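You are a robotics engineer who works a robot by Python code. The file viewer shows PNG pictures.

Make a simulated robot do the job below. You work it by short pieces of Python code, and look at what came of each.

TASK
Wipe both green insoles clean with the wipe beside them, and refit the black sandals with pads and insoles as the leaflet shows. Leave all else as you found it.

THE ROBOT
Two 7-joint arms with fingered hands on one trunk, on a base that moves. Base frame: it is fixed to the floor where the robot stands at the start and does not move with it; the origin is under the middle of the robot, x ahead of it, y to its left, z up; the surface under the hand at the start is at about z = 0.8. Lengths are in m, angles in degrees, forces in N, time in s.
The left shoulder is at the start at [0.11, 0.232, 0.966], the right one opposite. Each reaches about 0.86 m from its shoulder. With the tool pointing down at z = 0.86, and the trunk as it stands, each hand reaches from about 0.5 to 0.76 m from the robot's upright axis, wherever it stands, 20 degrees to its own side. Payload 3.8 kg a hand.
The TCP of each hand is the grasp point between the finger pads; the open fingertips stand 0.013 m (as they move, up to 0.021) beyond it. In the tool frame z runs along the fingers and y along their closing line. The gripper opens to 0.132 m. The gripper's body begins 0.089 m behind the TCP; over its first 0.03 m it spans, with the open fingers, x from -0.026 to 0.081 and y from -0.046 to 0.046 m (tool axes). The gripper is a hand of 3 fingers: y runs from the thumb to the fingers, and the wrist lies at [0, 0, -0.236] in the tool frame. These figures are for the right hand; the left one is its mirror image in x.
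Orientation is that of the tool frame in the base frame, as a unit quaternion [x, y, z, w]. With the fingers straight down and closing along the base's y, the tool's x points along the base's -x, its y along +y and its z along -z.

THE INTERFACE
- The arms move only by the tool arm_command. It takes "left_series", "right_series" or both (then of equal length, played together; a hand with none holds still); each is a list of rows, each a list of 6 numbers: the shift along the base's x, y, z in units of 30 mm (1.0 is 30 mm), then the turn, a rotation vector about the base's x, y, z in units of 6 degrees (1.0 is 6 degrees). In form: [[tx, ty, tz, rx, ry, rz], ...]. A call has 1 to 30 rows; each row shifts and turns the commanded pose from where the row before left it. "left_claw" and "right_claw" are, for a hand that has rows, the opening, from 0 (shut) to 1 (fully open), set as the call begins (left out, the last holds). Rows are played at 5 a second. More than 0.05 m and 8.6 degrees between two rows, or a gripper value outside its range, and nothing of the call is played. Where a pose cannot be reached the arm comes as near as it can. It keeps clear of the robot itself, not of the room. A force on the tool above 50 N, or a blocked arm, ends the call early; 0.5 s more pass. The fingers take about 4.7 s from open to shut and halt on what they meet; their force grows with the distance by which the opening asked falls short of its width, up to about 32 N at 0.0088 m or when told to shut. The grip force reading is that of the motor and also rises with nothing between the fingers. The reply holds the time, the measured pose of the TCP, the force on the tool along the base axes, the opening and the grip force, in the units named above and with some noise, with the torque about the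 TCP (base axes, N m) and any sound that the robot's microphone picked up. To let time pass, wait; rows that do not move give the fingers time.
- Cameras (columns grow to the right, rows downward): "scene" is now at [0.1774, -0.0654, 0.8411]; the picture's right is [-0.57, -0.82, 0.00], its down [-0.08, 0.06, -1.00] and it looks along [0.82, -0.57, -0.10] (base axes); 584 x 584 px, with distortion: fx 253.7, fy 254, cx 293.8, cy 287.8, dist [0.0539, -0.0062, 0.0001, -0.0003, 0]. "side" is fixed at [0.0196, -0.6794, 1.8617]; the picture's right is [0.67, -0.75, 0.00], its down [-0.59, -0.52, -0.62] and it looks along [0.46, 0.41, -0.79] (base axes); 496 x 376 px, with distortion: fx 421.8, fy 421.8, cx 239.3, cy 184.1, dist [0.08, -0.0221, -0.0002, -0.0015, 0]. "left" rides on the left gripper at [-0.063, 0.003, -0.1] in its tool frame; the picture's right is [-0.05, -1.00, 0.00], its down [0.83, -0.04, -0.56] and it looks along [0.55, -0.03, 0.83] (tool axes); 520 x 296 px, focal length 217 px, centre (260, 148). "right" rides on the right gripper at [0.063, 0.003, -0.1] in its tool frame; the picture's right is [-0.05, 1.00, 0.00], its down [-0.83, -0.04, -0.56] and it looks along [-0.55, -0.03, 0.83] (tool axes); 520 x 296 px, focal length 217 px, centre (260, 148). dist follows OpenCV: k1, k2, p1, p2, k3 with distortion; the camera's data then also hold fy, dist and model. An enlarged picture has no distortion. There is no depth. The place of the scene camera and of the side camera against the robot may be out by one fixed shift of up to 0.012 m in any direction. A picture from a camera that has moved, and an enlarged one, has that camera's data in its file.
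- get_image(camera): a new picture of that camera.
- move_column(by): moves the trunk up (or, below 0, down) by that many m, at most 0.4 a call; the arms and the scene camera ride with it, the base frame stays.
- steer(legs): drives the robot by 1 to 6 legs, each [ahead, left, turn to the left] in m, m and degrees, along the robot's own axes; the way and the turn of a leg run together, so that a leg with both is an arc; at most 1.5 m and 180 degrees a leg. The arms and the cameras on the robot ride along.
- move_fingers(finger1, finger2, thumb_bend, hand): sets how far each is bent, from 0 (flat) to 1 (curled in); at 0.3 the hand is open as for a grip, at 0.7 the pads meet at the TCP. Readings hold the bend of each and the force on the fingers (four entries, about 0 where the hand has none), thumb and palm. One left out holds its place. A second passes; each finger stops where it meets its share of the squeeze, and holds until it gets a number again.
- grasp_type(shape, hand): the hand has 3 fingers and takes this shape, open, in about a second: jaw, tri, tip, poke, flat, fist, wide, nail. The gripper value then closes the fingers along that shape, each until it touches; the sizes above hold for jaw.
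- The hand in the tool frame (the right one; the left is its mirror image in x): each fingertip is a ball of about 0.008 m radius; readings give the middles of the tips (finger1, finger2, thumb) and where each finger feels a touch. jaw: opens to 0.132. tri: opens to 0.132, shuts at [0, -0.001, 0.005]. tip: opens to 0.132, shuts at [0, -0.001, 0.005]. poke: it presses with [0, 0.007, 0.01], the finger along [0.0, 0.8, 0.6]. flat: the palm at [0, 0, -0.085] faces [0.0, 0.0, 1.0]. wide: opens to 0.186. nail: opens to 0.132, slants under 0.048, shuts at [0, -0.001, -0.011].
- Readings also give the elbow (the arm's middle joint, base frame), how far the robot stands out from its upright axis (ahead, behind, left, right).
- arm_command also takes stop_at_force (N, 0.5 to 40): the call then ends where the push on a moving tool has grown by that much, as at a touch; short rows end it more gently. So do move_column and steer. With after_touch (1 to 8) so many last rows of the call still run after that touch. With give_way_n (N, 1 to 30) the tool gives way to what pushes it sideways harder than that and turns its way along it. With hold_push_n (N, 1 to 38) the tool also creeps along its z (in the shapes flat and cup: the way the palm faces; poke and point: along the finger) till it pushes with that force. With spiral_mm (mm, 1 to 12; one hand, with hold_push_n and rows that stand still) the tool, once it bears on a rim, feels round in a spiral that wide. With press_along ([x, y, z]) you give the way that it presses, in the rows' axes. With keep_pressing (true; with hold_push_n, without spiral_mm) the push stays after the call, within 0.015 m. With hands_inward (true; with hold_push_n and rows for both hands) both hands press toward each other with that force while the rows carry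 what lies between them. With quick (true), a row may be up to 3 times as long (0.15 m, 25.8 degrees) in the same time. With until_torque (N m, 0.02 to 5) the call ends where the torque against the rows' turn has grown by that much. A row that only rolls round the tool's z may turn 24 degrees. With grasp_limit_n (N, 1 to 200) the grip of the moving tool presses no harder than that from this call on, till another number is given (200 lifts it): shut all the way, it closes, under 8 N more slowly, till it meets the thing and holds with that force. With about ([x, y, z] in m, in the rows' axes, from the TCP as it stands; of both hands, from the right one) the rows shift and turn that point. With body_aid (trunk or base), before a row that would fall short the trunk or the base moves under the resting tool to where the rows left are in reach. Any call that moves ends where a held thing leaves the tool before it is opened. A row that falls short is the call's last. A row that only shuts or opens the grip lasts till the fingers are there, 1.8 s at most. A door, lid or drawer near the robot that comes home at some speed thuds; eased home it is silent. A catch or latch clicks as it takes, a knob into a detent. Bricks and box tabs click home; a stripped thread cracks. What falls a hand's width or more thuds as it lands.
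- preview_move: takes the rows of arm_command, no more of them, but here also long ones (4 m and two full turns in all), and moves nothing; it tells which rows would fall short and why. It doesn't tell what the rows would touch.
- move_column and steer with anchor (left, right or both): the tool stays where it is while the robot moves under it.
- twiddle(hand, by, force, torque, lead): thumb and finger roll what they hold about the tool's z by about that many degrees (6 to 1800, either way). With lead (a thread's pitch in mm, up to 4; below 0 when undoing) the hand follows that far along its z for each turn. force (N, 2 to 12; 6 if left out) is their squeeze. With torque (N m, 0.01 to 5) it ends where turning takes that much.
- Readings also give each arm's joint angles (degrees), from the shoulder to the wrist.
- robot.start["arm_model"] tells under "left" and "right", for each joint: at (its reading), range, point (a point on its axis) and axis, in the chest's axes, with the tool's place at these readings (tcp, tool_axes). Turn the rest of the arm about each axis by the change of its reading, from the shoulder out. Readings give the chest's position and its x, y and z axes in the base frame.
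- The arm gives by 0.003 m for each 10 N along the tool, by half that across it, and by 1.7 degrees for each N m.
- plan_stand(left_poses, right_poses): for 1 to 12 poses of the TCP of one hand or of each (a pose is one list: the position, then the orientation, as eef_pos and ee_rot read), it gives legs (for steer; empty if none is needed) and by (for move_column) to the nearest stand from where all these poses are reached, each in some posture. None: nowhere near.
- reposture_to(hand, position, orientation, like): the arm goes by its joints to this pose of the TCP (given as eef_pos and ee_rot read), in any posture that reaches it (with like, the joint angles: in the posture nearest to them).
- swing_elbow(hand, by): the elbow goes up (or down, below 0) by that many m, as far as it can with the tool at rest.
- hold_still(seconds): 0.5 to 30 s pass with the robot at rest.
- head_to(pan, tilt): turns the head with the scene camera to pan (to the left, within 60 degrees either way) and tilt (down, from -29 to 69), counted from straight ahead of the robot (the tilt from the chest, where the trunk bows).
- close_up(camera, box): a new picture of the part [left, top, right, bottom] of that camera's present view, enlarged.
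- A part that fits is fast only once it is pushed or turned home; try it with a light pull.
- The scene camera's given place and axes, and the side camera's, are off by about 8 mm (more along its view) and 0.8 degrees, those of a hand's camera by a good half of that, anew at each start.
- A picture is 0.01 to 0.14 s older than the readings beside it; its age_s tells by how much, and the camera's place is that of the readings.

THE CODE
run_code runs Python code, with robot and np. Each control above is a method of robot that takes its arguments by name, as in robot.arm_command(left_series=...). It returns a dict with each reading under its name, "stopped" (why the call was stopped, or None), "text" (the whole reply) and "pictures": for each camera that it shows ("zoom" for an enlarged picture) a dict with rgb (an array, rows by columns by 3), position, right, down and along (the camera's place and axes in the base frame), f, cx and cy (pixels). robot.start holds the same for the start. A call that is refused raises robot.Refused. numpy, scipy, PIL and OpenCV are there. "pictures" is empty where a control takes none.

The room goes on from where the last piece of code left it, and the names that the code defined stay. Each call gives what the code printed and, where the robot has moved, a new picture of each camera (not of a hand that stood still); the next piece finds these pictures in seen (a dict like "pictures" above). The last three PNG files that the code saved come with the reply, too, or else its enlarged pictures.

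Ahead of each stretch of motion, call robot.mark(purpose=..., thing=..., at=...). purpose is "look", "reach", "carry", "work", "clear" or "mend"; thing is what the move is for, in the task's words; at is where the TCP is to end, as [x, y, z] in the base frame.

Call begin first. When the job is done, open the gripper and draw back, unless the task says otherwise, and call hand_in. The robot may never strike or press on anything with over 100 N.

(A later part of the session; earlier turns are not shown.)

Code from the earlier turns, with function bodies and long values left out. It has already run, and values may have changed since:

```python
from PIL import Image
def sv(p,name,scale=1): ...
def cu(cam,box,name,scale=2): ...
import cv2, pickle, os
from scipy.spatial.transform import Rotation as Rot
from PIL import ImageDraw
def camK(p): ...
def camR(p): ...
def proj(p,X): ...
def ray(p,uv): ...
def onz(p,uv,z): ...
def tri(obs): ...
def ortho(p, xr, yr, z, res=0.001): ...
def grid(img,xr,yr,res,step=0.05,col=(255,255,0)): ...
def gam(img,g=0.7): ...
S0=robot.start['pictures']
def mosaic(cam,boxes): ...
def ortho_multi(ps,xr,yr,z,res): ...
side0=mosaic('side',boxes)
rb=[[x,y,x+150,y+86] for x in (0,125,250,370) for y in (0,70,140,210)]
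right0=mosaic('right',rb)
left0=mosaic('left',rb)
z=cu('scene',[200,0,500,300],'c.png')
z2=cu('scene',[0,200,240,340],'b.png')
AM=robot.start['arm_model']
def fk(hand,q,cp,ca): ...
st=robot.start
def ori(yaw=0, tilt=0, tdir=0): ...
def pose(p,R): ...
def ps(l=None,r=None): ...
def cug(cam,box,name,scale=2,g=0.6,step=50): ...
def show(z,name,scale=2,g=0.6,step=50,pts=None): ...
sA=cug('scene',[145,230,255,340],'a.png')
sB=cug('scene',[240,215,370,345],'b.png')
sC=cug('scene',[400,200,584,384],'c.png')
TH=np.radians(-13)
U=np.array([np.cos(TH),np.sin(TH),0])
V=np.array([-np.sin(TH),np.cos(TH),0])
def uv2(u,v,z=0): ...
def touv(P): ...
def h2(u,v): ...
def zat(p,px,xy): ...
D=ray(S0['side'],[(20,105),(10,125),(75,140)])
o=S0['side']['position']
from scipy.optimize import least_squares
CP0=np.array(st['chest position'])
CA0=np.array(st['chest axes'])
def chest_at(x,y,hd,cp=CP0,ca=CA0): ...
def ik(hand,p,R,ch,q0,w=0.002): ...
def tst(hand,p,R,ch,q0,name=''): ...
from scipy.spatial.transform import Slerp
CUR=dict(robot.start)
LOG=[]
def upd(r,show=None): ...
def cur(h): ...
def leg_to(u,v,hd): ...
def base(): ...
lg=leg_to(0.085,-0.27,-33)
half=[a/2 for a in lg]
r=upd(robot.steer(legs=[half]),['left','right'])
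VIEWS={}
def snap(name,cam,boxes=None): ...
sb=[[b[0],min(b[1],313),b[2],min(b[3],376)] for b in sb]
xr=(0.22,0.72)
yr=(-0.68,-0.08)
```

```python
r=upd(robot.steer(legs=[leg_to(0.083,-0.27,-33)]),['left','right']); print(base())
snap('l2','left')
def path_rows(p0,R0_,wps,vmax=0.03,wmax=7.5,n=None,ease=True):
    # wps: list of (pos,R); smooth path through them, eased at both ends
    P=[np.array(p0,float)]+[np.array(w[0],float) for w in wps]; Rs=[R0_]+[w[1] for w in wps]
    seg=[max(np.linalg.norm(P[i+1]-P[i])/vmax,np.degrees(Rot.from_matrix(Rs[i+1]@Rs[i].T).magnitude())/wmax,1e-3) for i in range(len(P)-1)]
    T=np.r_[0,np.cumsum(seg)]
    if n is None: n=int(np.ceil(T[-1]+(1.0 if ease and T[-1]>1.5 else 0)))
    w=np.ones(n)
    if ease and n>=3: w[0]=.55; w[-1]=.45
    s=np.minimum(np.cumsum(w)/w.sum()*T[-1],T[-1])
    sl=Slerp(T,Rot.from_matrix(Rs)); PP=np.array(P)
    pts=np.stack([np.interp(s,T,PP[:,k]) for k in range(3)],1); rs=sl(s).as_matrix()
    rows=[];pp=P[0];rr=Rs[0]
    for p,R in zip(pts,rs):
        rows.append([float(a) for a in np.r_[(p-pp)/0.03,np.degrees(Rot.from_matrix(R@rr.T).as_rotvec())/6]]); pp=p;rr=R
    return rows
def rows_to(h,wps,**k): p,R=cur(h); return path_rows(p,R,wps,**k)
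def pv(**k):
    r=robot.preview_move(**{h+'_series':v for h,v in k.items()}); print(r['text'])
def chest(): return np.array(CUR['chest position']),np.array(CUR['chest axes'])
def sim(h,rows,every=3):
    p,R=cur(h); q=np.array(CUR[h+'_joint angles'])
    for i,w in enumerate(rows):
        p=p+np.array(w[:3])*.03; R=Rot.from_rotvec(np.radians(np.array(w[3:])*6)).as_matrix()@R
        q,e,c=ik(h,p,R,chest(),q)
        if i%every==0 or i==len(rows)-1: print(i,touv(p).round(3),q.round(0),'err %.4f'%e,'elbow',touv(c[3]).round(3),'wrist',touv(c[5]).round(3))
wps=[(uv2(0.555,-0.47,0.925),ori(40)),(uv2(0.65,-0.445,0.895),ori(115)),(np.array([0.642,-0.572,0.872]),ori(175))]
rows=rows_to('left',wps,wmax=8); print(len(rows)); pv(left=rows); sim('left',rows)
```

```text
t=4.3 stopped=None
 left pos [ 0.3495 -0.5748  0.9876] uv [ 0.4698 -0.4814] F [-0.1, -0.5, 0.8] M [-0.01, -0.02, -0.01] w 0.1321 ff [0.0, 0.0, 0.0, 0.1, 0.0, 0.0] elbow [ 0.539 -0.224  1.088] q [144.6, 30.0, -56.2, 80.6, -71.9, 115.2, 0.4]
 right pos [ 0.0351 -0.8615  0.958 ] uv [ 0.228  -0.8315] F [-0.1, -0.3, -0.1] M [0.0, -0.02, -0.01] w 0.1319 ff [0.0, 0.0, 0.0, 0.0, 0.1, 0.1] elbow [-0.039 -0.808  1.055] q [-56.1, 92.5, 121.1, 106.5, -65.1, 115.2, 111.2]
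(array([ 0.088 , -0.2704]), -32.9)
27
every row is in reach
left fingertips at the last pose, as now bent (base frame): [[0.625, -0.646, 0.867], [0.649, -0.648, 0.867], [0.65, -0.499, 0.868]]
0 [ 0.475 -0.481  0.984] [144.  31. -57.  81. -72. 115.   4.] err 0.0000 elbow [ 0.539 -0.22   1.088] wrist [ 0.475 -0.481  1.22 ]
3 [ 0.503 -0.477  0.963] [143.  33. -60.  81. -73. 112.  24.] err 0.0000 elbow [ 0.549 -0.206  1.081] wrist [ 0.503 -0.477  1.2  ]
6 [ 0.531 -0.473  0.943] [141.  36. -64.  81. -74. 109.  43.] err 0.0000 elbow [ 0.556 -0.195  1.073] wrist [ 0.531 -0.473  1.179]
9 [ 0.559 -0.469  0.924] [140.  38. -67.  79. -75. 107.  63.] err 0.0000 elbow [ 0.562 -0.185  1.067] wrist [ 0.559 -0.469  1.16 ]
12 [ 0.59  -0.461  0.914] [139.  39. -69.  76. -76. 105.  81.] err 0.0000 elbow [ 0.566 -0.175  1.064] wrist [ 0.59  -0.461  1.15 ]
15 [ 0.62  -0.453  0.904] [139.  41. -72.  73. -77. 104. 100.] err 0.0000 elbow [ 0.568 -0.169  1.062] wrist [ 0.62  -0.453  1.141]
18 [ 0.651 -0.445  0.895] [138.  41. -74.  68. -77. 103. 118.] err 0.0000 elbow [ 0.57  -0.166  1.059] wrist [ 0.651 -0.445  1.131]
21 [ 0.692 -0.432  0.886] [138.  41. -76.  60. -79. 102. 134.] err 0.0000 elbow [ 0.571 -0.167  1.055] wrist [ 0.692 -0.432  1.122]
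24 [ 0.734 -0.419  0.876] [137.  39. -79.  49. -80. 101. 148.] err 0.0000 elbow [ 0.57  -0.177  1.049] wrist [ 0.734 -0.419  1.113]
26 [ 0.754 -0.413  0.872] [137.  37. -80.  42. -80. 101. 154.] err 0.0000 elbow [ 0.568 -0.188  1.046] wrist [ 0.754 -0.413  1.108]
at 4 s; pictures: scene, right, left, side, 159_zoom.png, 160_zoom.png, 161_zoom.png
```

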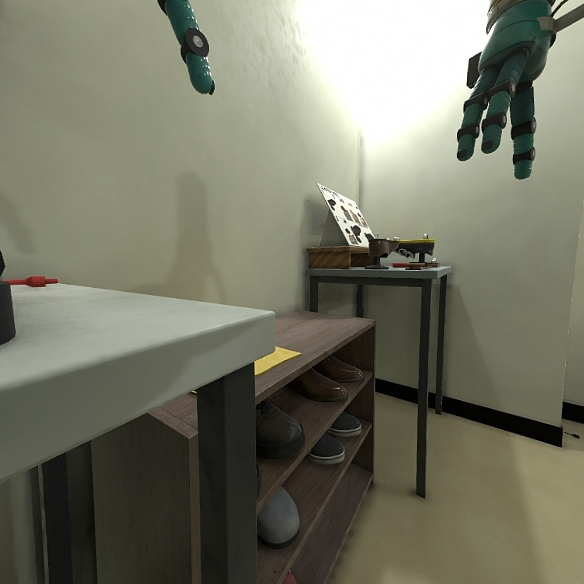

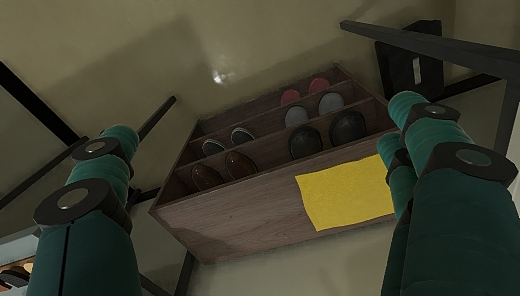

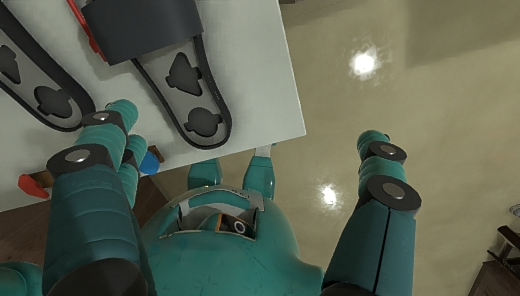

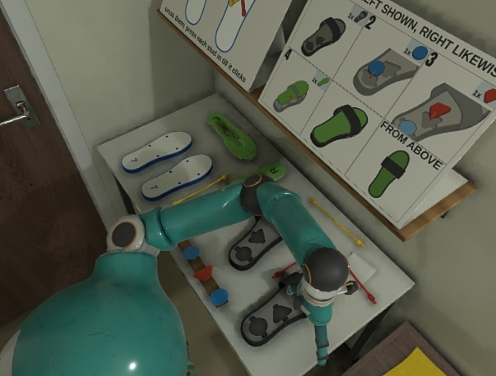

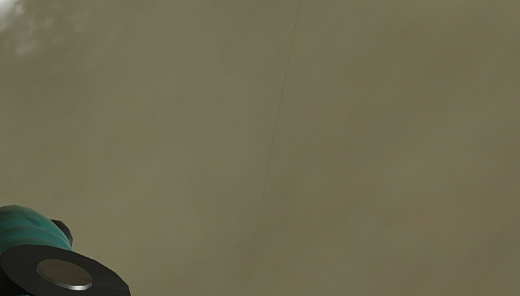

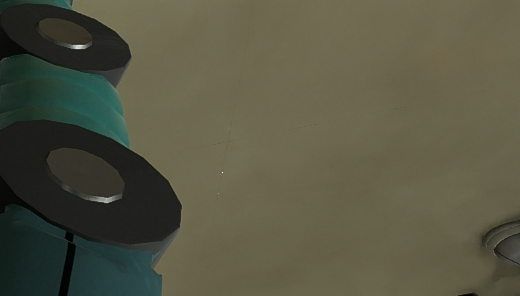

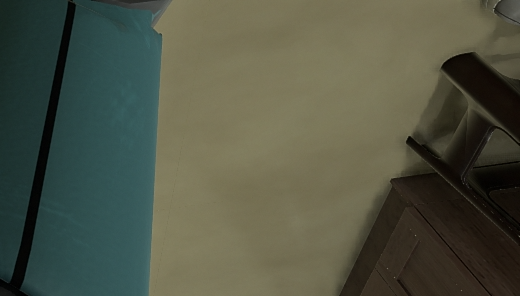

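```python
wps=[(uv2(0.555,-0.485,0.912),ori(45)),(uv2(0.65,-0.465,0.88),ori(115)),(np.array([0.640,-0.570,0.862]),ori(174))]
rows=rows_to('left',wps,wmax=8.2)
r=upd(robot.arm_command(left_series=rows,left_claw=0.29),['left'])
snap('l3','left')
xr=(0.54,0.76);yr=(-0.70,-0.44)
grid(gam(ortho_multi(VIEWS['l3']['tiles'],xr,yr,0.806,0.00025),0.7),xr,yr,0.00025,0.02).save('a.png')
print(CUR['left_fingertips'],CUR['chest position'])
```

```text
t=10.0 stopped=None
 left pos [ 0.6412 -0.5713  0.8622] uv [ 0.7533 -0.4124] F [-0.7, 0.2, 0.2] M [-0.02, -0.01, -0.01] w 0.0372 ff [0.0, 0.1, 0.1, 0.1, 0.0, 0.0] elbow [ 0.56  -0.189  1.068] q [142.6, 37.7, -97.6, 43.8, -65.5, 94.1, 152.0]
 extra {"left joints allow a turn about the tool's z of": [320.0, -20.0]}
[[-0.011, 0.0277, 0.0045], [0.0119, 0.0276, 0.0051], [0.0001, -0.028, 0.0045]] [0.077, -0.3174, 0.9562]
at 10 s; pictures: scene, left, side, a.png
```

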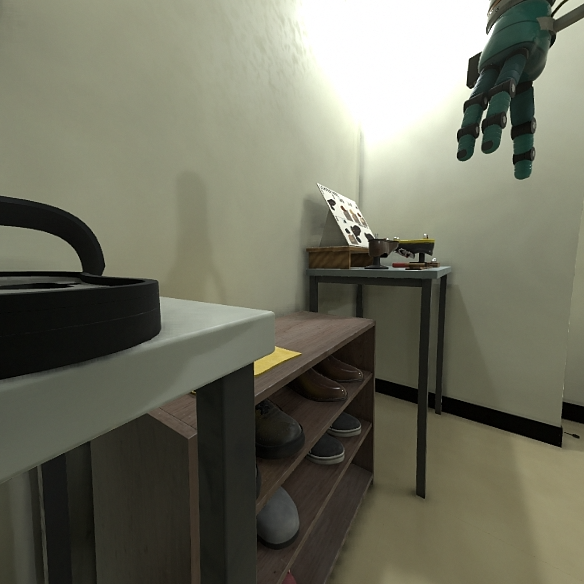

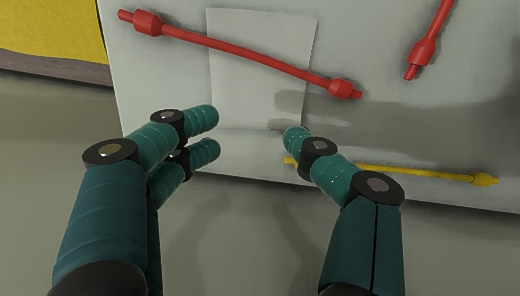

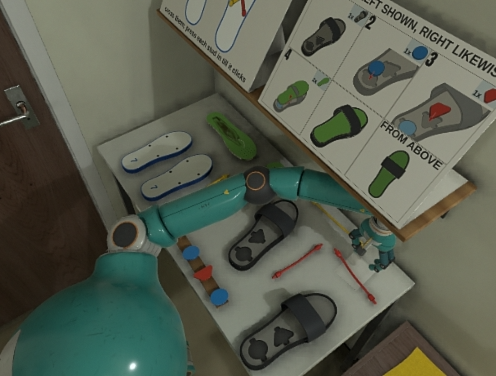

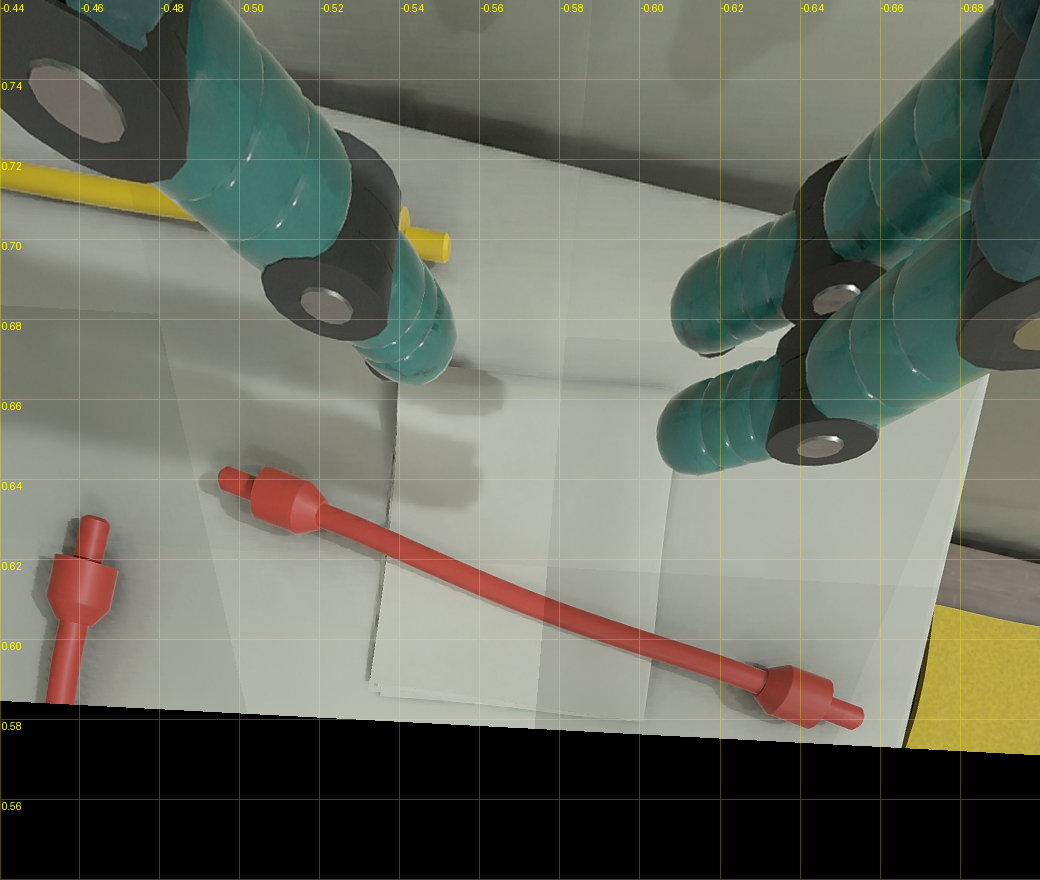

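```python
def tips(h,s=None):
    s=s or CUR; R=Rot.from_quat(s[h+'_ee_rot']).as_matrix(); return np.array(s[h+'_fingertips'])@R.T+np.array(s[h+'_eef_pos'])
def ballpts(p,C,r=0.008,n=40):
    out=[]
    for c in C:
        d=c-p['position']; d/=np.linalg.norm(d); a=np.cross(d,[0.3,0.2,1]);a/=np.linalg.norm(a);b=np.cross(d,a)
        t=np.linspace(0,2*np.pi,n,endpoint=False); out.append(proj(p,c+r*(np.outer(np.cos(t),a)+np.outer(np.sin(t),b))))
    return np.vstack(out)
zt=robot.close_up(camera='left',box=[170,85,340,185])['pictures']['zoom']; show(zt,'a.png',2,0.7,pts=ballpts(zt,tips('left')))
VIEWS['l3']['tip']=zt
zs=robot.close_up(camera='side',box=[325,215,410,285])['pictures']['zoom']; show(zs,'b.png',2,0.6,pts=ballpts(zs,tips('left'),n=16))
VIEWS['l3']['sidetip']=zs
print(tips('left'))
```

```text
[[ 0.6274 -0.5977  0.8575]
 [ 0.6502 -0.6     0.8569]
 [ 0.6442 -0.5434  0.8579]]
at 10 s; pictures: a.png, b.png
```

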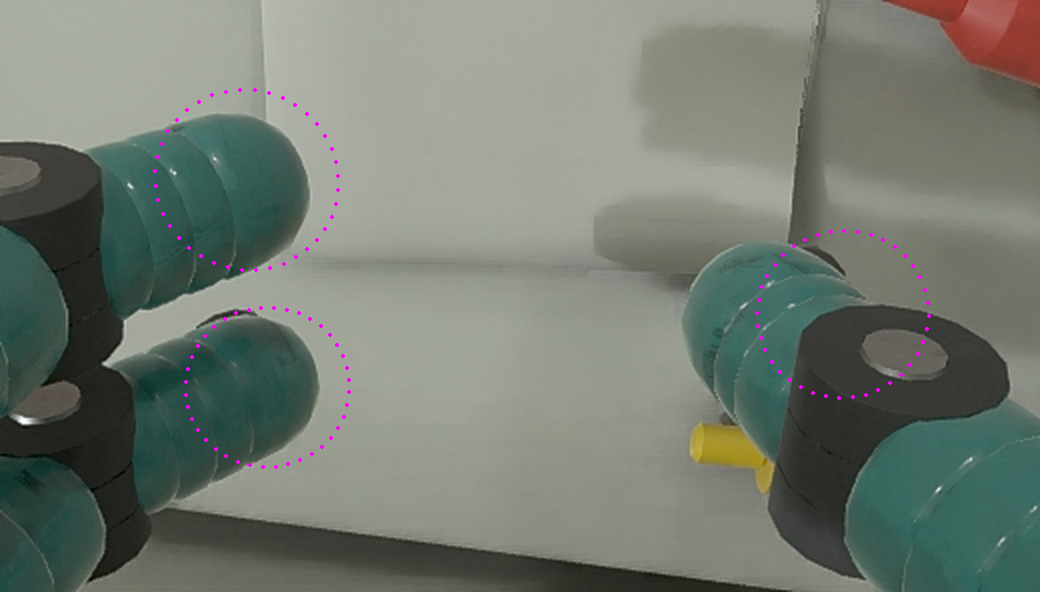

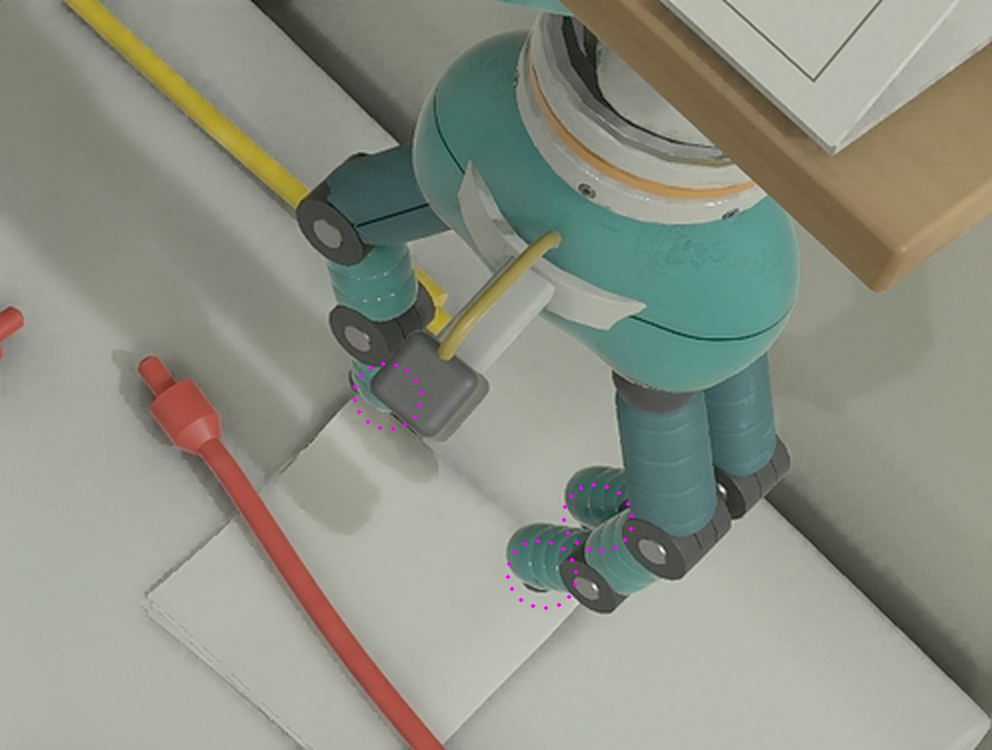

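```python
for n in ['l0','l1','l2','l3','r0','r1']:
    v=VIEWS[n]; s=v['st']; p=v['full']; h=v['cam']; R=Rot.from_quat(s[h+'_ee_rot']).as_matrix()
    a,b,c=fk(h,s[h+'_joint angles'],np.array(s['chest position']),s['chest axes'])
    print(n,'chest',np.array(s['chest axes'])@(p['position']-s['chest position']),'z',p['position'][2],'tool',R.T@(p['position']-s[h+'_eef_pos']),R.T@p['along'],R.T@p['right'],'az',p['along'][2],p['right'][2],'fk-eef',a-s[h+'_eef_pos'])
t=VIEWS['l1']['tiles']; print([(a['f'],a['cx'],a['cy'],a['rgb'].shape) for a in t[:3]])
```

```text
l0 chest [ 0.2772 -0.0649  0.3592] z 1.0889 tool [-0.0641  0.0018 -0.1017] [ 0.5536 -0.0303  0.8323] [-0.0539 -0.9985 -0.0005] az -0.8323 0.0005 fk-eef [ 0.0008 -0.0013  0.0006]
l1 chest [ 0.2771 -0.065   0.3585] z 1.0892 tool [-0.0629  0.0028 -0.1009] [ 0.5538 -0.0293  0.8321] [-0.0521 -0.9987 -0.0005] az -0.8321 0.0005 fk-eef [-0.0001 -0.0001  0.0003]
l2 chest [ 0.2779 -0.0646  0.3587] z 1.0882 tool [-0.0651  0.0029 -0.1006] [ 0.5542 -0.0286  0.8319] [-0.0522 -0.9987  0.0004] az -0.8319 -0.0004 fk-eef [ 0.0011 -0.0012  0.0002]
l3 chest [0.4514 0.0631 0.328 ] z 0.963 tool [-0.062   0.003  -0.1008] [ 0.5553 -0.0275  0.8312] [-0.0517 -0.9986  0.0014] az -0.8312 0.0046 fk-eef [0.0004 0.     0.0004]
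r0 chest [ 0.1025 -0.4757  0.1966] z 1.0572 tool [ 0.0636  0.0041 -0.1014] [-0.5562 -0.0322  0.8304] [-0.0535  0.9985  0.003 ] az -0.8305 -0.001 fk-eef [0.0003 0.0001 0.0011]
r1 chest [ 0.1036 -0.4767  0.196 ] z 1.0568 tool [ 0.0643  0.0015 -0.1005] [-0.5565 -0.0271  0.8304] [-0.0502  0.9987 -0.001 ] az -0.8315 0.0006 fk-eef [-0.001  -0.0009  0.0014]
[(745.5, 894.9, 509.4, (296, 520, 3)), (745.5, 894.9, 268.5, (296, 520, 3)), (745.5, 894.9, 27.5, (296, 520, 3))]
at 10 s; pictures: none, as the robot has not moved
```

```python
def corr(p,c):
    q=dict(p); R=camR(p); q['position']=np.array(p['position'])+R.T@c[:3]
    R2=Rot.from_rotvec(c[3:]).as_matrix().T@R; q['right'],q['down'],q['along']=R2; return q
def stitch(v):
    # one gain-matched big pinhole picture from the tiles
    if 'big' in v: return v['big']
    full=v['full']; t0=v['tiles'][0]; s=t0['f']/full['f']; H,W=full['rgb'].shape[:2]
    big={k:full[k] for k in ('position','right','down','along')}; big['f']=full['f']*s; big['cx']=full['cx']*s; big['cy']=full['cy']*s
    Wb,Hb=int(W*s),int(H*s)
    K,d=camK(full); mx,my=cv2.initUndistortRectifyMap(K,d,None,camK(big)[0],(Wb,Hb),cv2.CV_32FC1)
    ref=cv2.remap(full['rgb'],mx,my,cv2.INTER_CUBIC).astype(np.float32)
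    acc=ref*1e-3; wt=np.full((Hb,Wb,1),1e-3,np.float32)
    for t in v['tiles']:
        Hm=camK(big)[0]@camR(big)@camR(t).T@np.linalg.inv(camK(t)[0]); h,w=t['rgb'].shape[:2]
        wm=np.outer(np.minimum(np.arange(h),np.arange(h)[::-1]).clip(0,20),np.minimum(np.arange(w),np.arange(w)[::-1]).clip(0,20)).astype(np.float32)
        a=cv2.warpPerspective(t['rgb'].astype(np.float32),Hm,(Wb,Hb),flags=cv2.INTER_CUBIC); m=cv2.warpPerspective(wm,Hm,(Wb,Hb))[:,:,None]
        g=(ref*m).sum((0,1))/np.maximum((a*m).sum((0,1)),1); acc+=a*g*m; wt+=m
    big['rgb']=(acc/wt).clip(0,255).astype(np.uint8); v['big']=big; return big
def blob(p,seed,kind,half=0.045,res=0.00025):
    x,y,z=seed; xr=(x-half,x+half); yr=(y-half,y+half); o=ortho(p,xr,yr,z,res); f=cv2.GaussianBlur(o.astype(np.float32),(0,0),1.0); n=o.shape[0]; c=n//2
    if kind=='blue': s=f[:,:,2]-f[:,:,0]; m=s>0.22*np.median(s[c-15:c+15,c-15:c+15])-3
    elif kind=='red': s=f[:,:,0]-2*f[:,:,1]+f[:,:,2]; m=s>0.25*np.median(s[c-15:c+15,c-15:c+15])
    else:
        g=f.mean(2); d=np.median(g[c-15:c+15,c-15:c+15]); m=g<d*1.42
    m=cv2.morphologyEx(m.astype(np.uint8),cv2.MORPH_OPEN,cv2.getStructuringElement(cv2.MORPH_ELLIPSE,(9,9)))
    k,lab=cv2.connectedComponents(m); l=lab[c,c]; m=((lab==l)&(m>0)).astype(np.uint8)
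    cs,_=cv2.findContours(m,cv2.RETR_EXTERNAL,cv2.CHAIN_APPROX_NONE); vis=gam(o,0.6).copy()
    if not cs: return None,None,vis
    ct=max(cs,key=cv2.contourArea); M=cv2.moments(ct); cv2.drawContours(vis,[ct],-1,(255,0,255),1)
    P=np.array([xr[1]-M['m01']/M['m00']*res,yr[1]-M['m10']/M['m00']*res,z]); C=np.c_[xr[1]-ct[:,0,1]*res,yr[1]-ct[:,0,0]*res]
    return P,C,vis
SEED={'red1':([0.375,-0.13,0.821],'red'),'blue2':([0.355,-0.203,0.821],'blue'),'red3':([0.338,-0.27,0.821],'red'),'blue4':([0.316,-0.345,0.821],'blue'),
'Aheel':([0.45,-0.31,0.818],'dark'),'Aarch':([0.515,-0.303,0.818],'dark'),'Bheel':([0.326,-0.467,0.818],'dark'),'Barch':([0.388,-0.487,0.818],'dark')}
def montage(ims,ncol,name,sz=200):
    rowsn=(len(ims)+ncol-1)//ncol; M=Image.new('RGB',(ncol*sz,rowsn*sz))
    for i,(t,im) in enumerate(ims):
        a=Image.fromarray(im).resize((sz,sz),Image.LANCZOS); ImageDraw.Draw(a).text((2,2),t,fill=(255,255,0)); M.paste(a,((i%ncol)*sz,(i//ncol)*sz))
    M.save(name)
want={'s1':['red1','blue2','red3','blue4','Aheel','Bheel','Barch'],'l0':['red1','blue2','blue4','Aheel'],'l1':['blue2','red3','blue4','Aheel','Bheel','Barch'],'l2':['red1','Aheel','Bheel','Barch'],'r0':['red3','blue4','Bheel','Barch']}
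ims=[];BL={}
for n,ks in want.items():
    for k in ks:
        P,C,vis=blob(stitch(VIEWS[n]),*SEED[k]); BL[n,k]=(P,C); ims.append((n+' '+k,vis)); print(n,k,P)
montage(ims,6,'a.png',220)
```

```text
s1 red1 [ 0.378 -0.127  0.821]
s1 blue2 [ 0.3584 -0.1977  0.821 ]
s1 red3 [ 0.3385 -0.2685  0.821 ]
s1 blue4 [ 0.318  -0.3436  0.821 ]
s1 Aheel [ 0.4463 -0.3078  0.818 ]
s1 Bheel [ 0.325  -0.4659  0.818 ]
s1 Barch [ 0.3971 -0.4919  0.818 ]
l0 red1 [ 0.3715 -0.1287  0.821 ]
l0 blue2 [ 0.352  -0.1971  0.821 ]
l0 blue4 [ 0.3124 -0.3387  0.821 ]
l0 Aheel [ 0.442  -0.3046  0.818 ]
l1 blue2 [ 0.353  -0.2032  0.821 ]
l1 red3 [ 0.3342 -0.2715  0.821 ]
l1 blue4 [ 0.3136 -0.3439  0.821 ]
l1 Aheel [ 0.4481 -0.3058  0.818 ]
l1 Bheel [ 0.3192 -0.4737  0.818 ]
l1 Barch [ 0.3988 -0.49    0.818 ]
l2 red1 [ 0.3742 -0.1449  0.821 ]
l2 Aheel [ 0.4456 -0.3168  0.818 ]
l2 Bheel [ 0.3235 -0.4676  0.818 ]
l2 Barch [ 0.3964 -0.4898  0.818 ]
r0 red3 [ 0.3321 -0.2713  0.821 ]
r0 blue4 [ 0.3114 -0.3473  0.821 ]
r0 Bheel [ 0.3224 -0.4649  0.818 ]
r0 Barch [ 0.3954 -0.4892  0.818 ]
at 10 s; pictures: a.png
```

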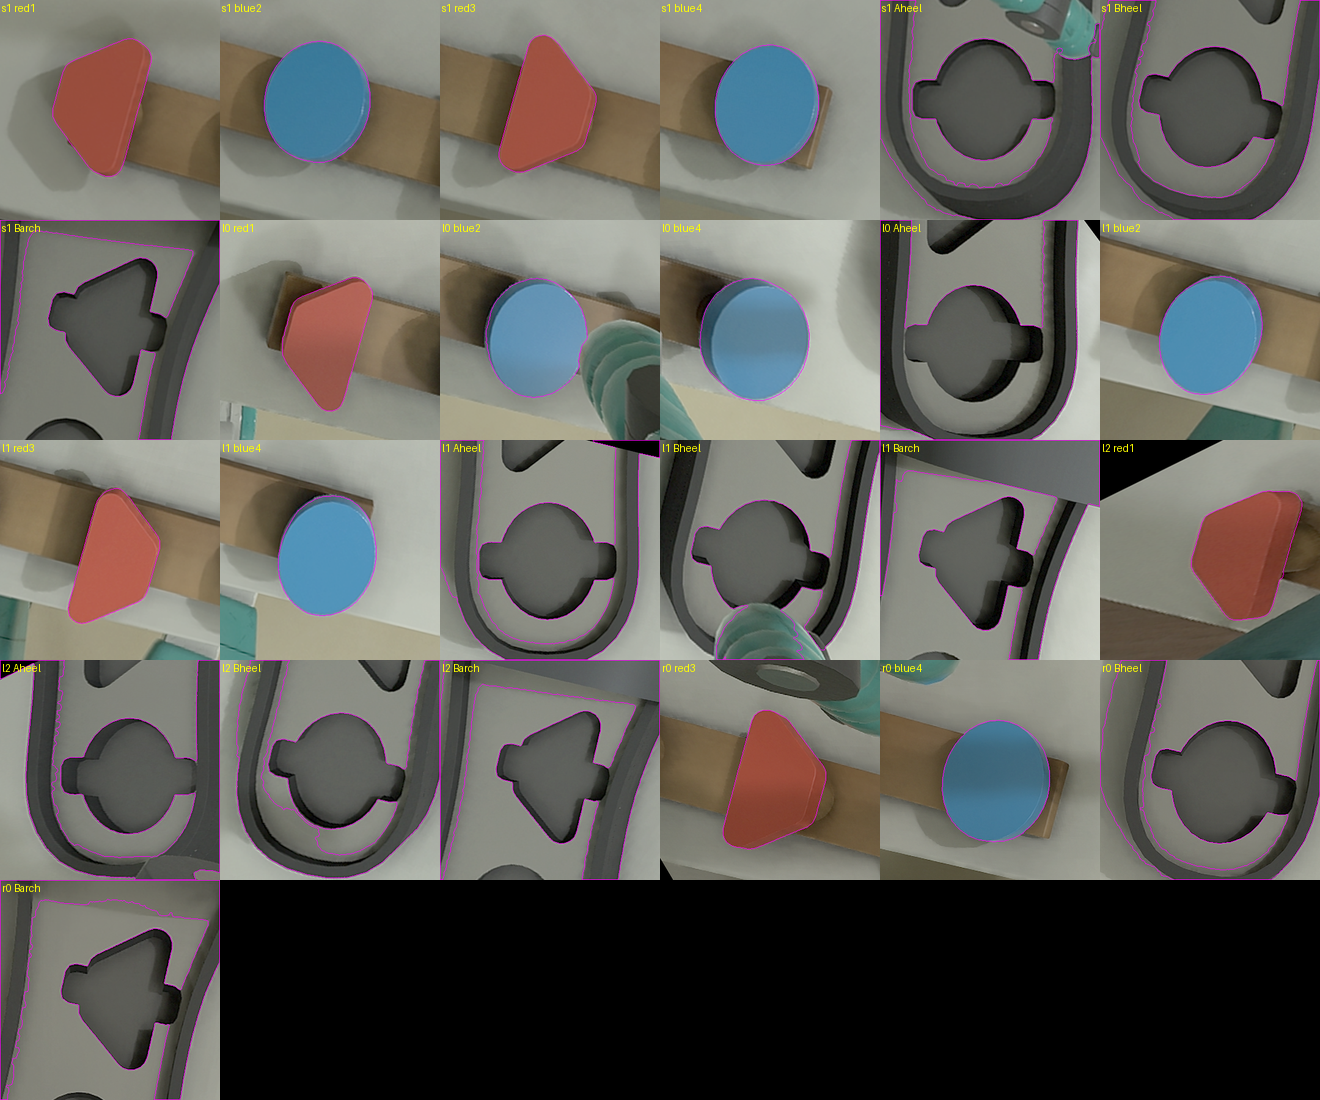

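```python
def blob(p,seed,kind,half=0.045,res=0.00025):
    x,y,z=seed; xr=(x-half,x+half); yr=(y-half,y+half); o=ortho(p,xr,yr,z,res); f=cv2.GaussianBlur(o.astype(np.float32),(0,0),1.0); n=o.shape[0]; c=n//2; ks=9
    if kind=='blue': s=f[:,:,2]-f[:,:,0]; m=s>0.22*np.median(s[c-15:c+15,c-15:c+15])-3
    elif kind=='red': s=f[:,:,0]-2*f[:,:,1]+f[:,:,2]; m=s>0.25*np.median(s[c-15:c+15,c-15:c+15])
    else:
        g=f.mean(2); d=np.median(g[c-15:c+15,c-15:c+15]); m=g<d*1.42; ks=69
    m=cv2.morphologyEx(m.astype(np.uint8),cv2.MORPH_OPEN,cv2.getStructuringElement(cv2.MORPH_ELLIPSE,(ks,ks)))
    k,lab=cv2.connectedComponents(m); l=lab[c,c]; m=((lab==l)&(m>0)).astype(np.uint8)
    cs,_=cv2.findContours(m,cv2.RETR_EXTERNAL,cv2.CHAIN_APPROX_NONE); vis=gam(o,0.6).copy()
    if not cs: return None,None,vis
    ct=max(cs,key=cv2.contourArea); M=cv2.moments(ct); cv2.drawContours(vis,[ct],-1,(255,0,255),1)
    P=np.array([xr[1]-M['m01']/M['m00']*res,yr[1]-M['m10']/M['m00']*res,z]); C=np.c_[xr[1]-ct[:,0,1]*res,yr[1]-ct[:,0,0]*res]
    return P,C,vis
ims=[];OBS=[]
def addobs(n,k,p,uv,sig=0.0015):
    d=camR(p)@ray(p,uv)[0]; OBS.append((n,k,d,sig))
for n,ks in want.items():
    for k in ks:
        b=stitch(VIEWS[n]); P,C,vis=blob(b,*SEED[k]); BL[n,k]=(P,C); addobs(n,k,b,proj(b,P)[0],0.0004 if n=='s1' else 0.001)
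        if SEED[k][1]=='dark': ims.append((n+' '+k,vis))
montage(ims,6,'a.png',220)
# strap tips and wipe corners
xr=(0.54,0.76);yr=(-0.70,-0.44); ims=[]
o=[gam(ortho(stitch(VIEWS[n]),(0.56,0.72),(-0.68,-0.44),0.808,0.00025),0.7) for n in ('s1','r0','l3')]
Image.fromarray(o[0]).save('b.png');Image.fromarray(np.vstack(o[1:])).save('c.png')
```

```text
at 10 s; pictures: a.png, b.png, c.png
```

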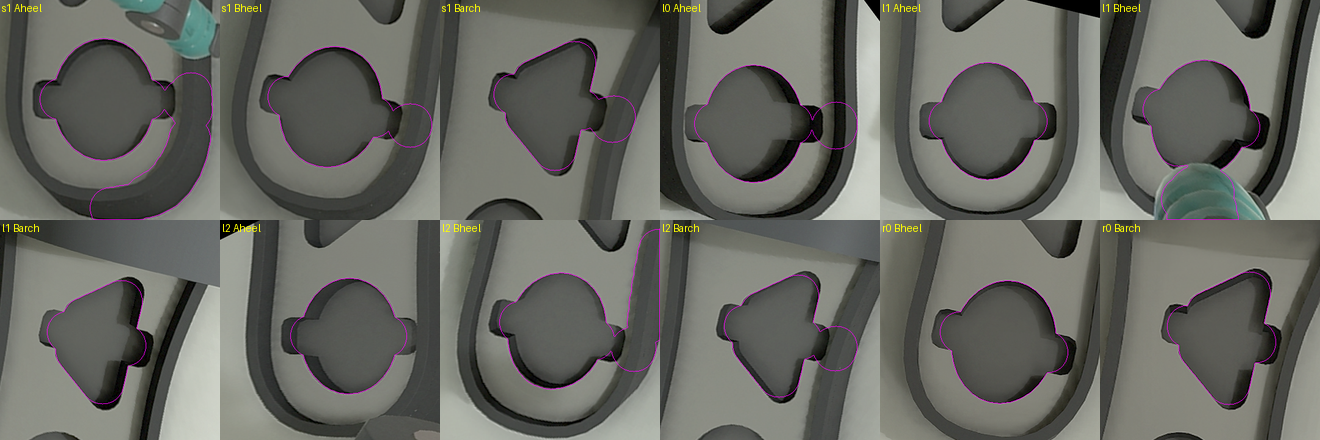

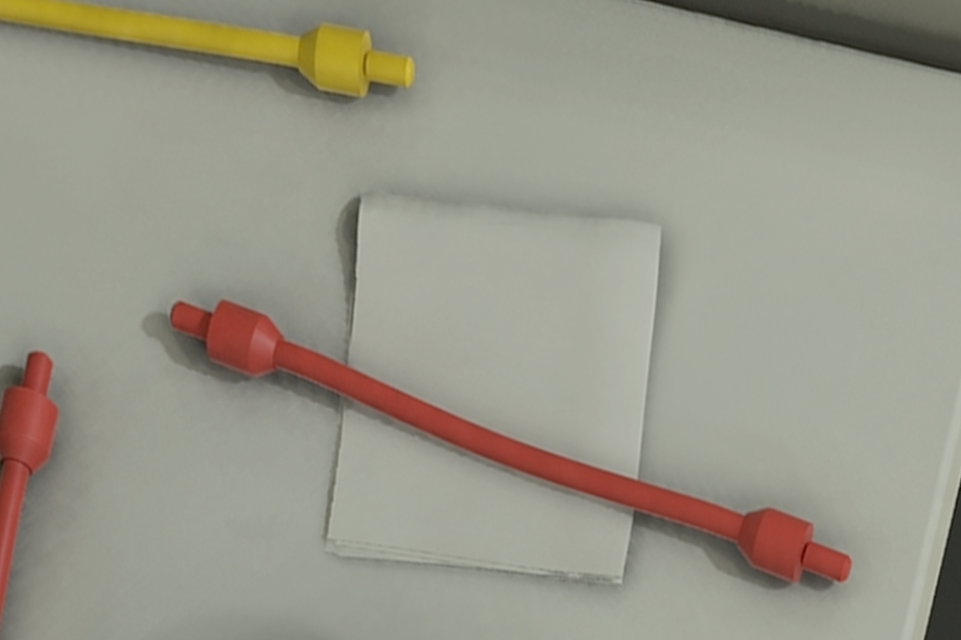

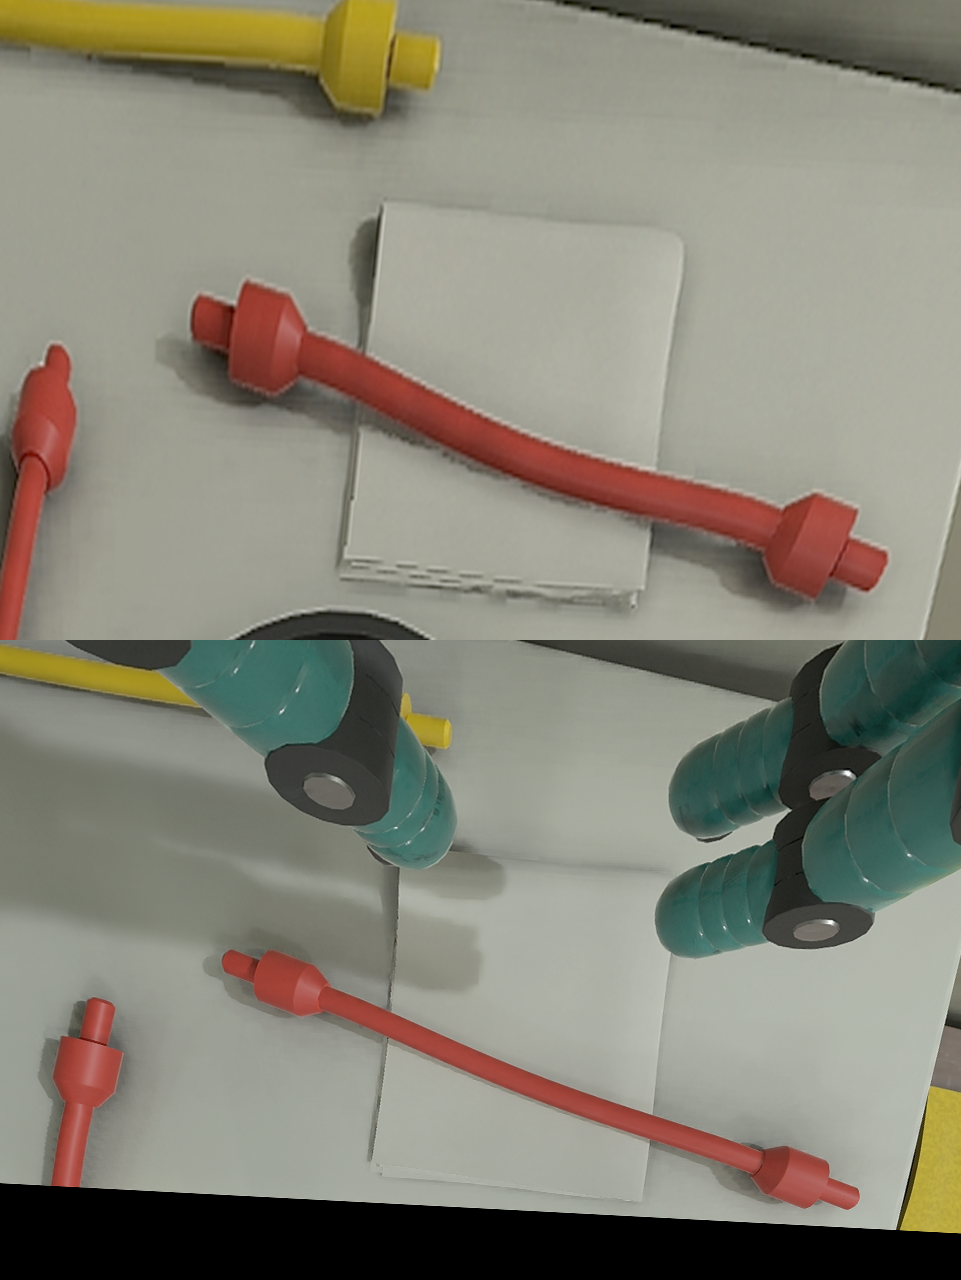

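```python
def blob(p,seed,kind,half=0.045,res=0.00025):
    x,y,z=seed; xr=(x-half,x+half); yr=(y-half,y+half); o=ortho(p,xr,yr,z,res); f=cv2.GaussianBlur(o.astype(np.float32),(0,0),1.0); n=o.shape[0]; c=n//2; ks=9
    if kind=='blue': s=f[:,:,2]-f[:,:,0]; m=s>0.22*np.median(s[c-15:c+15,c-15:c+15])-3
    elif kind=='red': s=f[:,:,0]-2*f[:,:,1]+f[:,:,2]; m=s>0.25*np.median(s[c-15:c+15,c-15:c+15])
    else:
        g=f.mean(2); d=np.median(g[c-15:c+15,c-15:c+15]); m=g<d*1.42; ks=69
    se=cv2.getStructuringElement(cv2.MORPH_ELLIPSE,(ks,ks))
    m=cv2.erode(m.astype(np.uint8),se)
    k,lab=cv2.connectedComponents(m); yy,xx=np.nonzero(m); vis=gam(o,0.6).copy()
    if len(yy)==0: return None,None,vis
    i=np.argmin((yy-c)**2+(xx-c)**2); m=cv2.dilate((lab==lab[yy[i],xx[i]]).astype(np.uint8),se)
    cs,_=cv2.findContours(m,cv2.RETR_EXTERNAL,cv2.CHAIN_APPROX_NONE)
    ct=max(cs,key=cv2.contourArea); M=cv2.moments(ct); cv2.drawContours(vis,[ct],-1,(255,0,255),1)
    P=np.array([xr[1]-M['m01']/M['m00']*res,yr[1]-M['m10']/M['m00']*res,z]); C=np.c_[xr[1]-ct[:,0,1]*res,yr[1]-ct[:,0,0]*res]
    return P,C,vis
want['l1']=['blue2','red3','blue4','Aheel','Barch']
OBS=[];ims=[]
for n,ks in want.items():
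    for k in ks:
        b=stitch(VIEWS[n]); P,C,vis=blob(b,*SEED[k]); BL[n,k]=(P,C); addobs(n,k,b,proj(b,P)[0],0.0004 if n=='s1' else 0.001)
        if SEED[k][1]=='dark': ims.append((n+' '+k,vis))
montage(ims,6,'a.png',150)
man={'t1':{'s1':(173,316),'r0':(195,318),'l3':(224,322)},'t2':{'s1':(848,568),'r0':(884,572),'l3':(857,557)},'t3':{'s1':(412,71),'r0':(437,64),'l3':(449,93)},'t4':{'s1':(40,355),'r0':(58,358),'l3':(101,359)}}
for k,d in man.items():
    for n,(a,b_) in d.items():
        b=stitch(VIEWS[n]); addobs(n,k,b,proj(b,[0.72-b_*.00025,-0.44-a*.00025,0.808])[0],0.0005 if n=='s1' else 0.002)
KNOWN={}
T3=tips('left')
for i,px in enumerate([(227,195),(245,389),(761,320)]):
    KNOWN['l3f%d'%i]=T3[i]; addobs('l3','l3f%d'%i,zt,h2(*px),0.004)
addobs('s1','l3f0',zs,h2(540,556),0.0006); addobs('s1','l3f1',zs,h2(598,499),0.0006)
CAL={}
def ba(verbose=True):
    cams=sorted({VIEWS[o[0]]['cam'] for o in OBS}); vs=sorted({o[0] for o in OBS if VIEWS[o[0]]['cam']!='side'}); ks=sorted({o[1] for o in OBS})
    X0=[]
    for k in ks:
        if k in KNOWN: X0.append(KNOWN[k]); continue
        o=[o for o in OBS if o[1]==k][0]; p=VIEWS[o[0]]['full']; d=camR(p).T@o[2]; X0.append(p['position']+d*(0.815-p['position'][2])/d[2])
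    nc,nv=len(cams),len(vs)
    def unpack(x): return x[:6*nc].reshape(-1,6),x[6*nc:6*(nc+nv)].reshape(-1,6),x[6*(nc+nv):].reshape(-1,3)
    def f(x):
        C,Vn,X=unpack(x); out=[]; cache={}
        for n,k,d,s in OBS:
            if n not in cache:
                c=C[cams.index(VIEWS[n]['cam'])]+(Vn[vs.index(n)] if n in vs else 0); p=corr(VIEWS[n]['full'],c); cache[n]=(p['position'],camR(p))
            o,R=cache[n]; e=R@(X[ks.index(k)]-o); out.append((e/np.linalg.norm(e)-d)/s)
        for k in ks:
            if k in KNOWN: out.append((X[ks.index(k)]-KNOWN[k])/0.0006)
        for i,c in enumerate(cams): out.append(C[i]/(np.array([.008,.008,.014,.012,.012,.012])*(0.6 if c in('left','right') else 1)))
        out.append((Vn/np.array([.0004]*3+[.0009]*3)).ravel())
        return np.concatenate(out)
    s=least_squares(f,np.r_[np.zeros(6*(nc+nv)),np.ravel(X0)],loss='soft_l1',f_scale=2,x_scale=0.001)
    C,Vn,X=unpack(s.x); sd=np.sqrt(np.diag(np.linalg.inv(s.jac.T@s.jac))); Cs,_,Xs=unpack(sd)
    for i,c in enumerate(cams): CAL[c]=C[i]; print(c,C[i],'+-',Cs[i])
    global PTS,VN; PTS=dict(zip(ks,X)); VN=dict(zip(vs,Vn))
    if verbose:
        for k,x,e in zip(ks,X,Xs): print(k,x,e)
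    r=np.linalg.norm(f(s.x)[:3*len(OBS)].reshape(-1,3),axis=1); print('rms',np.sqrt((r**2).mean()),[(o[0],o[1],round(a,1)) for o,a in zip(OBS,r) if a>2])
ba()
xr=(0.54,0.76);yr=(-0.70,-0.44)
grid(gam(ortho(corr(stitch(VIEWS['l3']),CAL['left']),xr,yr,0.806,0.00025),0.7),xr,yr,0.00025,0.02).save('b.png')
```

```text
left [ 0.005   0.0001 -0.0107  0.0013  0.0001 -0.006 ] +- [0.0006 0.0009 0.0013 0.0046 0.0021 0.0016]
right [ 0.0001  0.0028  0.0075  0.0045  0.0028 -0.0018] +- [0.0014 0.0015 0.0013 0.004  0.0041 0.0033]
side [ 0.003   0.0025  0.0058 -0.0039 -0.0014 -0.0038] +- [0.0055 0.0052 0.0022 0.0045 0.0042 0.0027]
Aheel [ 0.4502 -0.3137  0.8186] [0.0008 0.0006 0.0014]
Barch [ 0.3883 -0.4925  0.8188] [0.0007 0.0006 0.0014]
Bheel [ 0.3253 -0.4723  0.8185] [0.0007 0.0007 0.0016]
blue2 [ 0.3545 -0.2053  0.8219] [0.0008 0.0007 0.0017]
blue4 [ 0.3152 -0.3502  0.8222] [0.0008 0.0007 0.0016]
l3f0 [ 0.6274 -0.5975  0.8575] [0.0005 0.0004 0.0006]
l3f1 [ 0.6504 -0.5999  0.8571] [0.0005 0.0004 0.0006]
l3f2 [ 0.6442 -0.544   0.8578] [0.0005 0.0005 0.0006]
red1 [ 0.3738 -0.1351  0.8213] [0.0009 0.0007 0.0018]
red3 [ 0.3353 -0.2756  0.8216] [0.0008 0.0007 0.0017]
t1 [ 0.6366 -0.487   0.808 ] [0.0011 0.0007 0.0022]
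t2 [ 0.5754 -0.6549  0.8076] [0.0007 0.0006 0.0016]
t3 [ 0.6976 -0.546   0.8079] [0.0021 0.0005 0.0028]
t4 [ 0.6269 -0.454   0.8074] [0.001  0.0008 0.0021]
rms 0.32142833074199567 []
at 10 s; pictures: a.png, b.png
```

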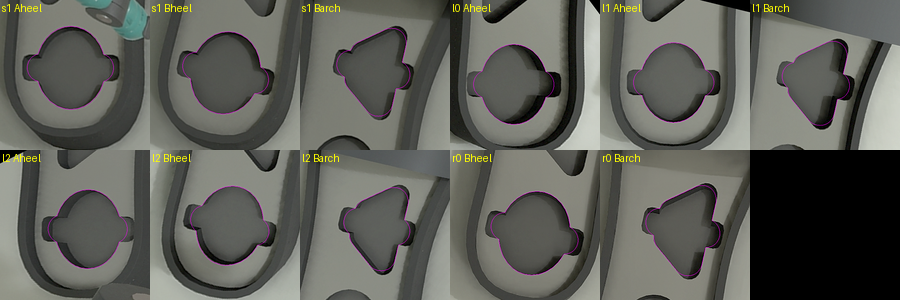

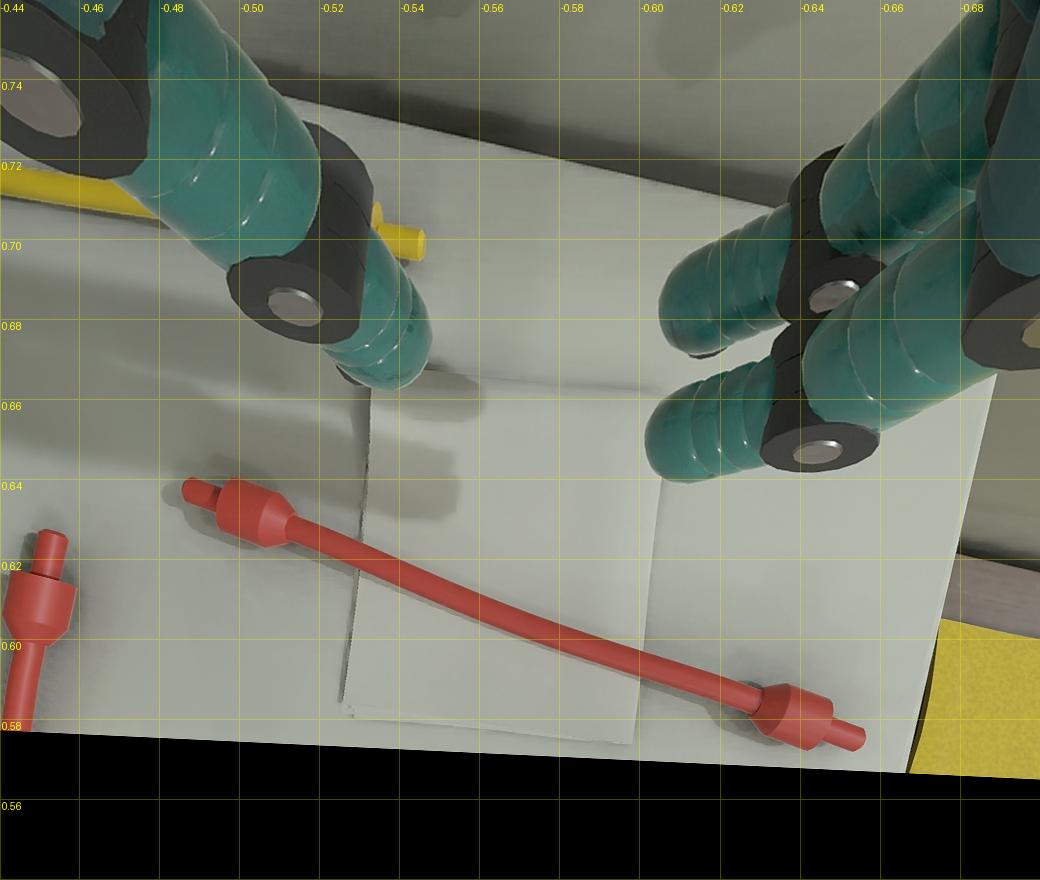

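```python
def best(h):
    # TCP pose averaged from the reading and the arm model
    p,R=cur(h); a,b,c=fk(h,CUR[h+'_joint angles'],*chest()); return (p+a)/2,Rot.from_matrix([R,b]).mean().as_matrix()
def rows_to(h,wps,**k): p,R=best(h); return path_rows(p,R,wps,**k)
robot.mark(purpose='reach',thing='wipe',at=[0.632,-0.569,0.816])
rows=rows_to('left',[(np.array([0.632,-0.569,0.835]),ori(174)),(np.array([0.632,-0.569,0.812]),ori(174))],vmax=0.005,ease=False)
r=upd(robot.arm_command(left_series=rows,stop_at_force=3),['left'])
if r['stopped']:
    r=upd(robot.arm_command(left_series=[[0]*6]*10,left_claw=0,hold_push_n=4),['left'])
print(CUR['left_fingertips'])
cug('left',[130,20,400,200],'a.png',g=0.8)
```

```text
t=12.9 stopped=stopped in row 11 (left hand): the force on the tool changed by as much as was asked; the commanded pose now lies on the row's line, as far along as the tool got
 left pos [ 0.6313 -0.5678  0.8162] uv [ 0.7428 -0.4112] F [-0.3, 0.8, 0.0] M [-0.01, -0.01, 0.02] w 0.038 ff [0.0, 0.0, 0.0, 0.0, 0.0, 0.1] elbow [ 0.574 -0.164  1.053] q [139.4, 41.4, -97.9, 54.5, -66.6, 87.5, 157.2]
 extra {"left joints allow a turn about the tool's z of": [330.0, -20.0], 'stopped in row 11 (left hand)': "the force on the tool changed by as much as was asked; the commanded pose now lies on the row's line, as far along as the tool got"}
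t=16.9 stopped=None
 left pos [ 0.6296 -0.5686  0.8163] uv [ 0.7414 -0.4124] F [-0.2, 0.0, 2.8] M [0.02, 0.02, -0.02] w 0.0002 ff [0.1, 0.0, 0.0, 0.0, 0.1, 0.0] elbow [ 0.571 -0.162  1.052] q [139.5, 41.5, -97.8, 54.8, -66.7, 87.4, 157.3]
 extra {'left_mean force': [-0.09, 0.33, 3.78], 'right_mean force': [-0.05, 0.15, 0.05], "left joints allow a turn about the tool's z of": [330.0, -20.0]}
[[-0.012, 0.006, 0.0059], [0.0124, 0.0061, 0.0056], [0.0002, -0.0084, 0.0041]]
at 17 s; pictures: scene, left, side, a.png
```

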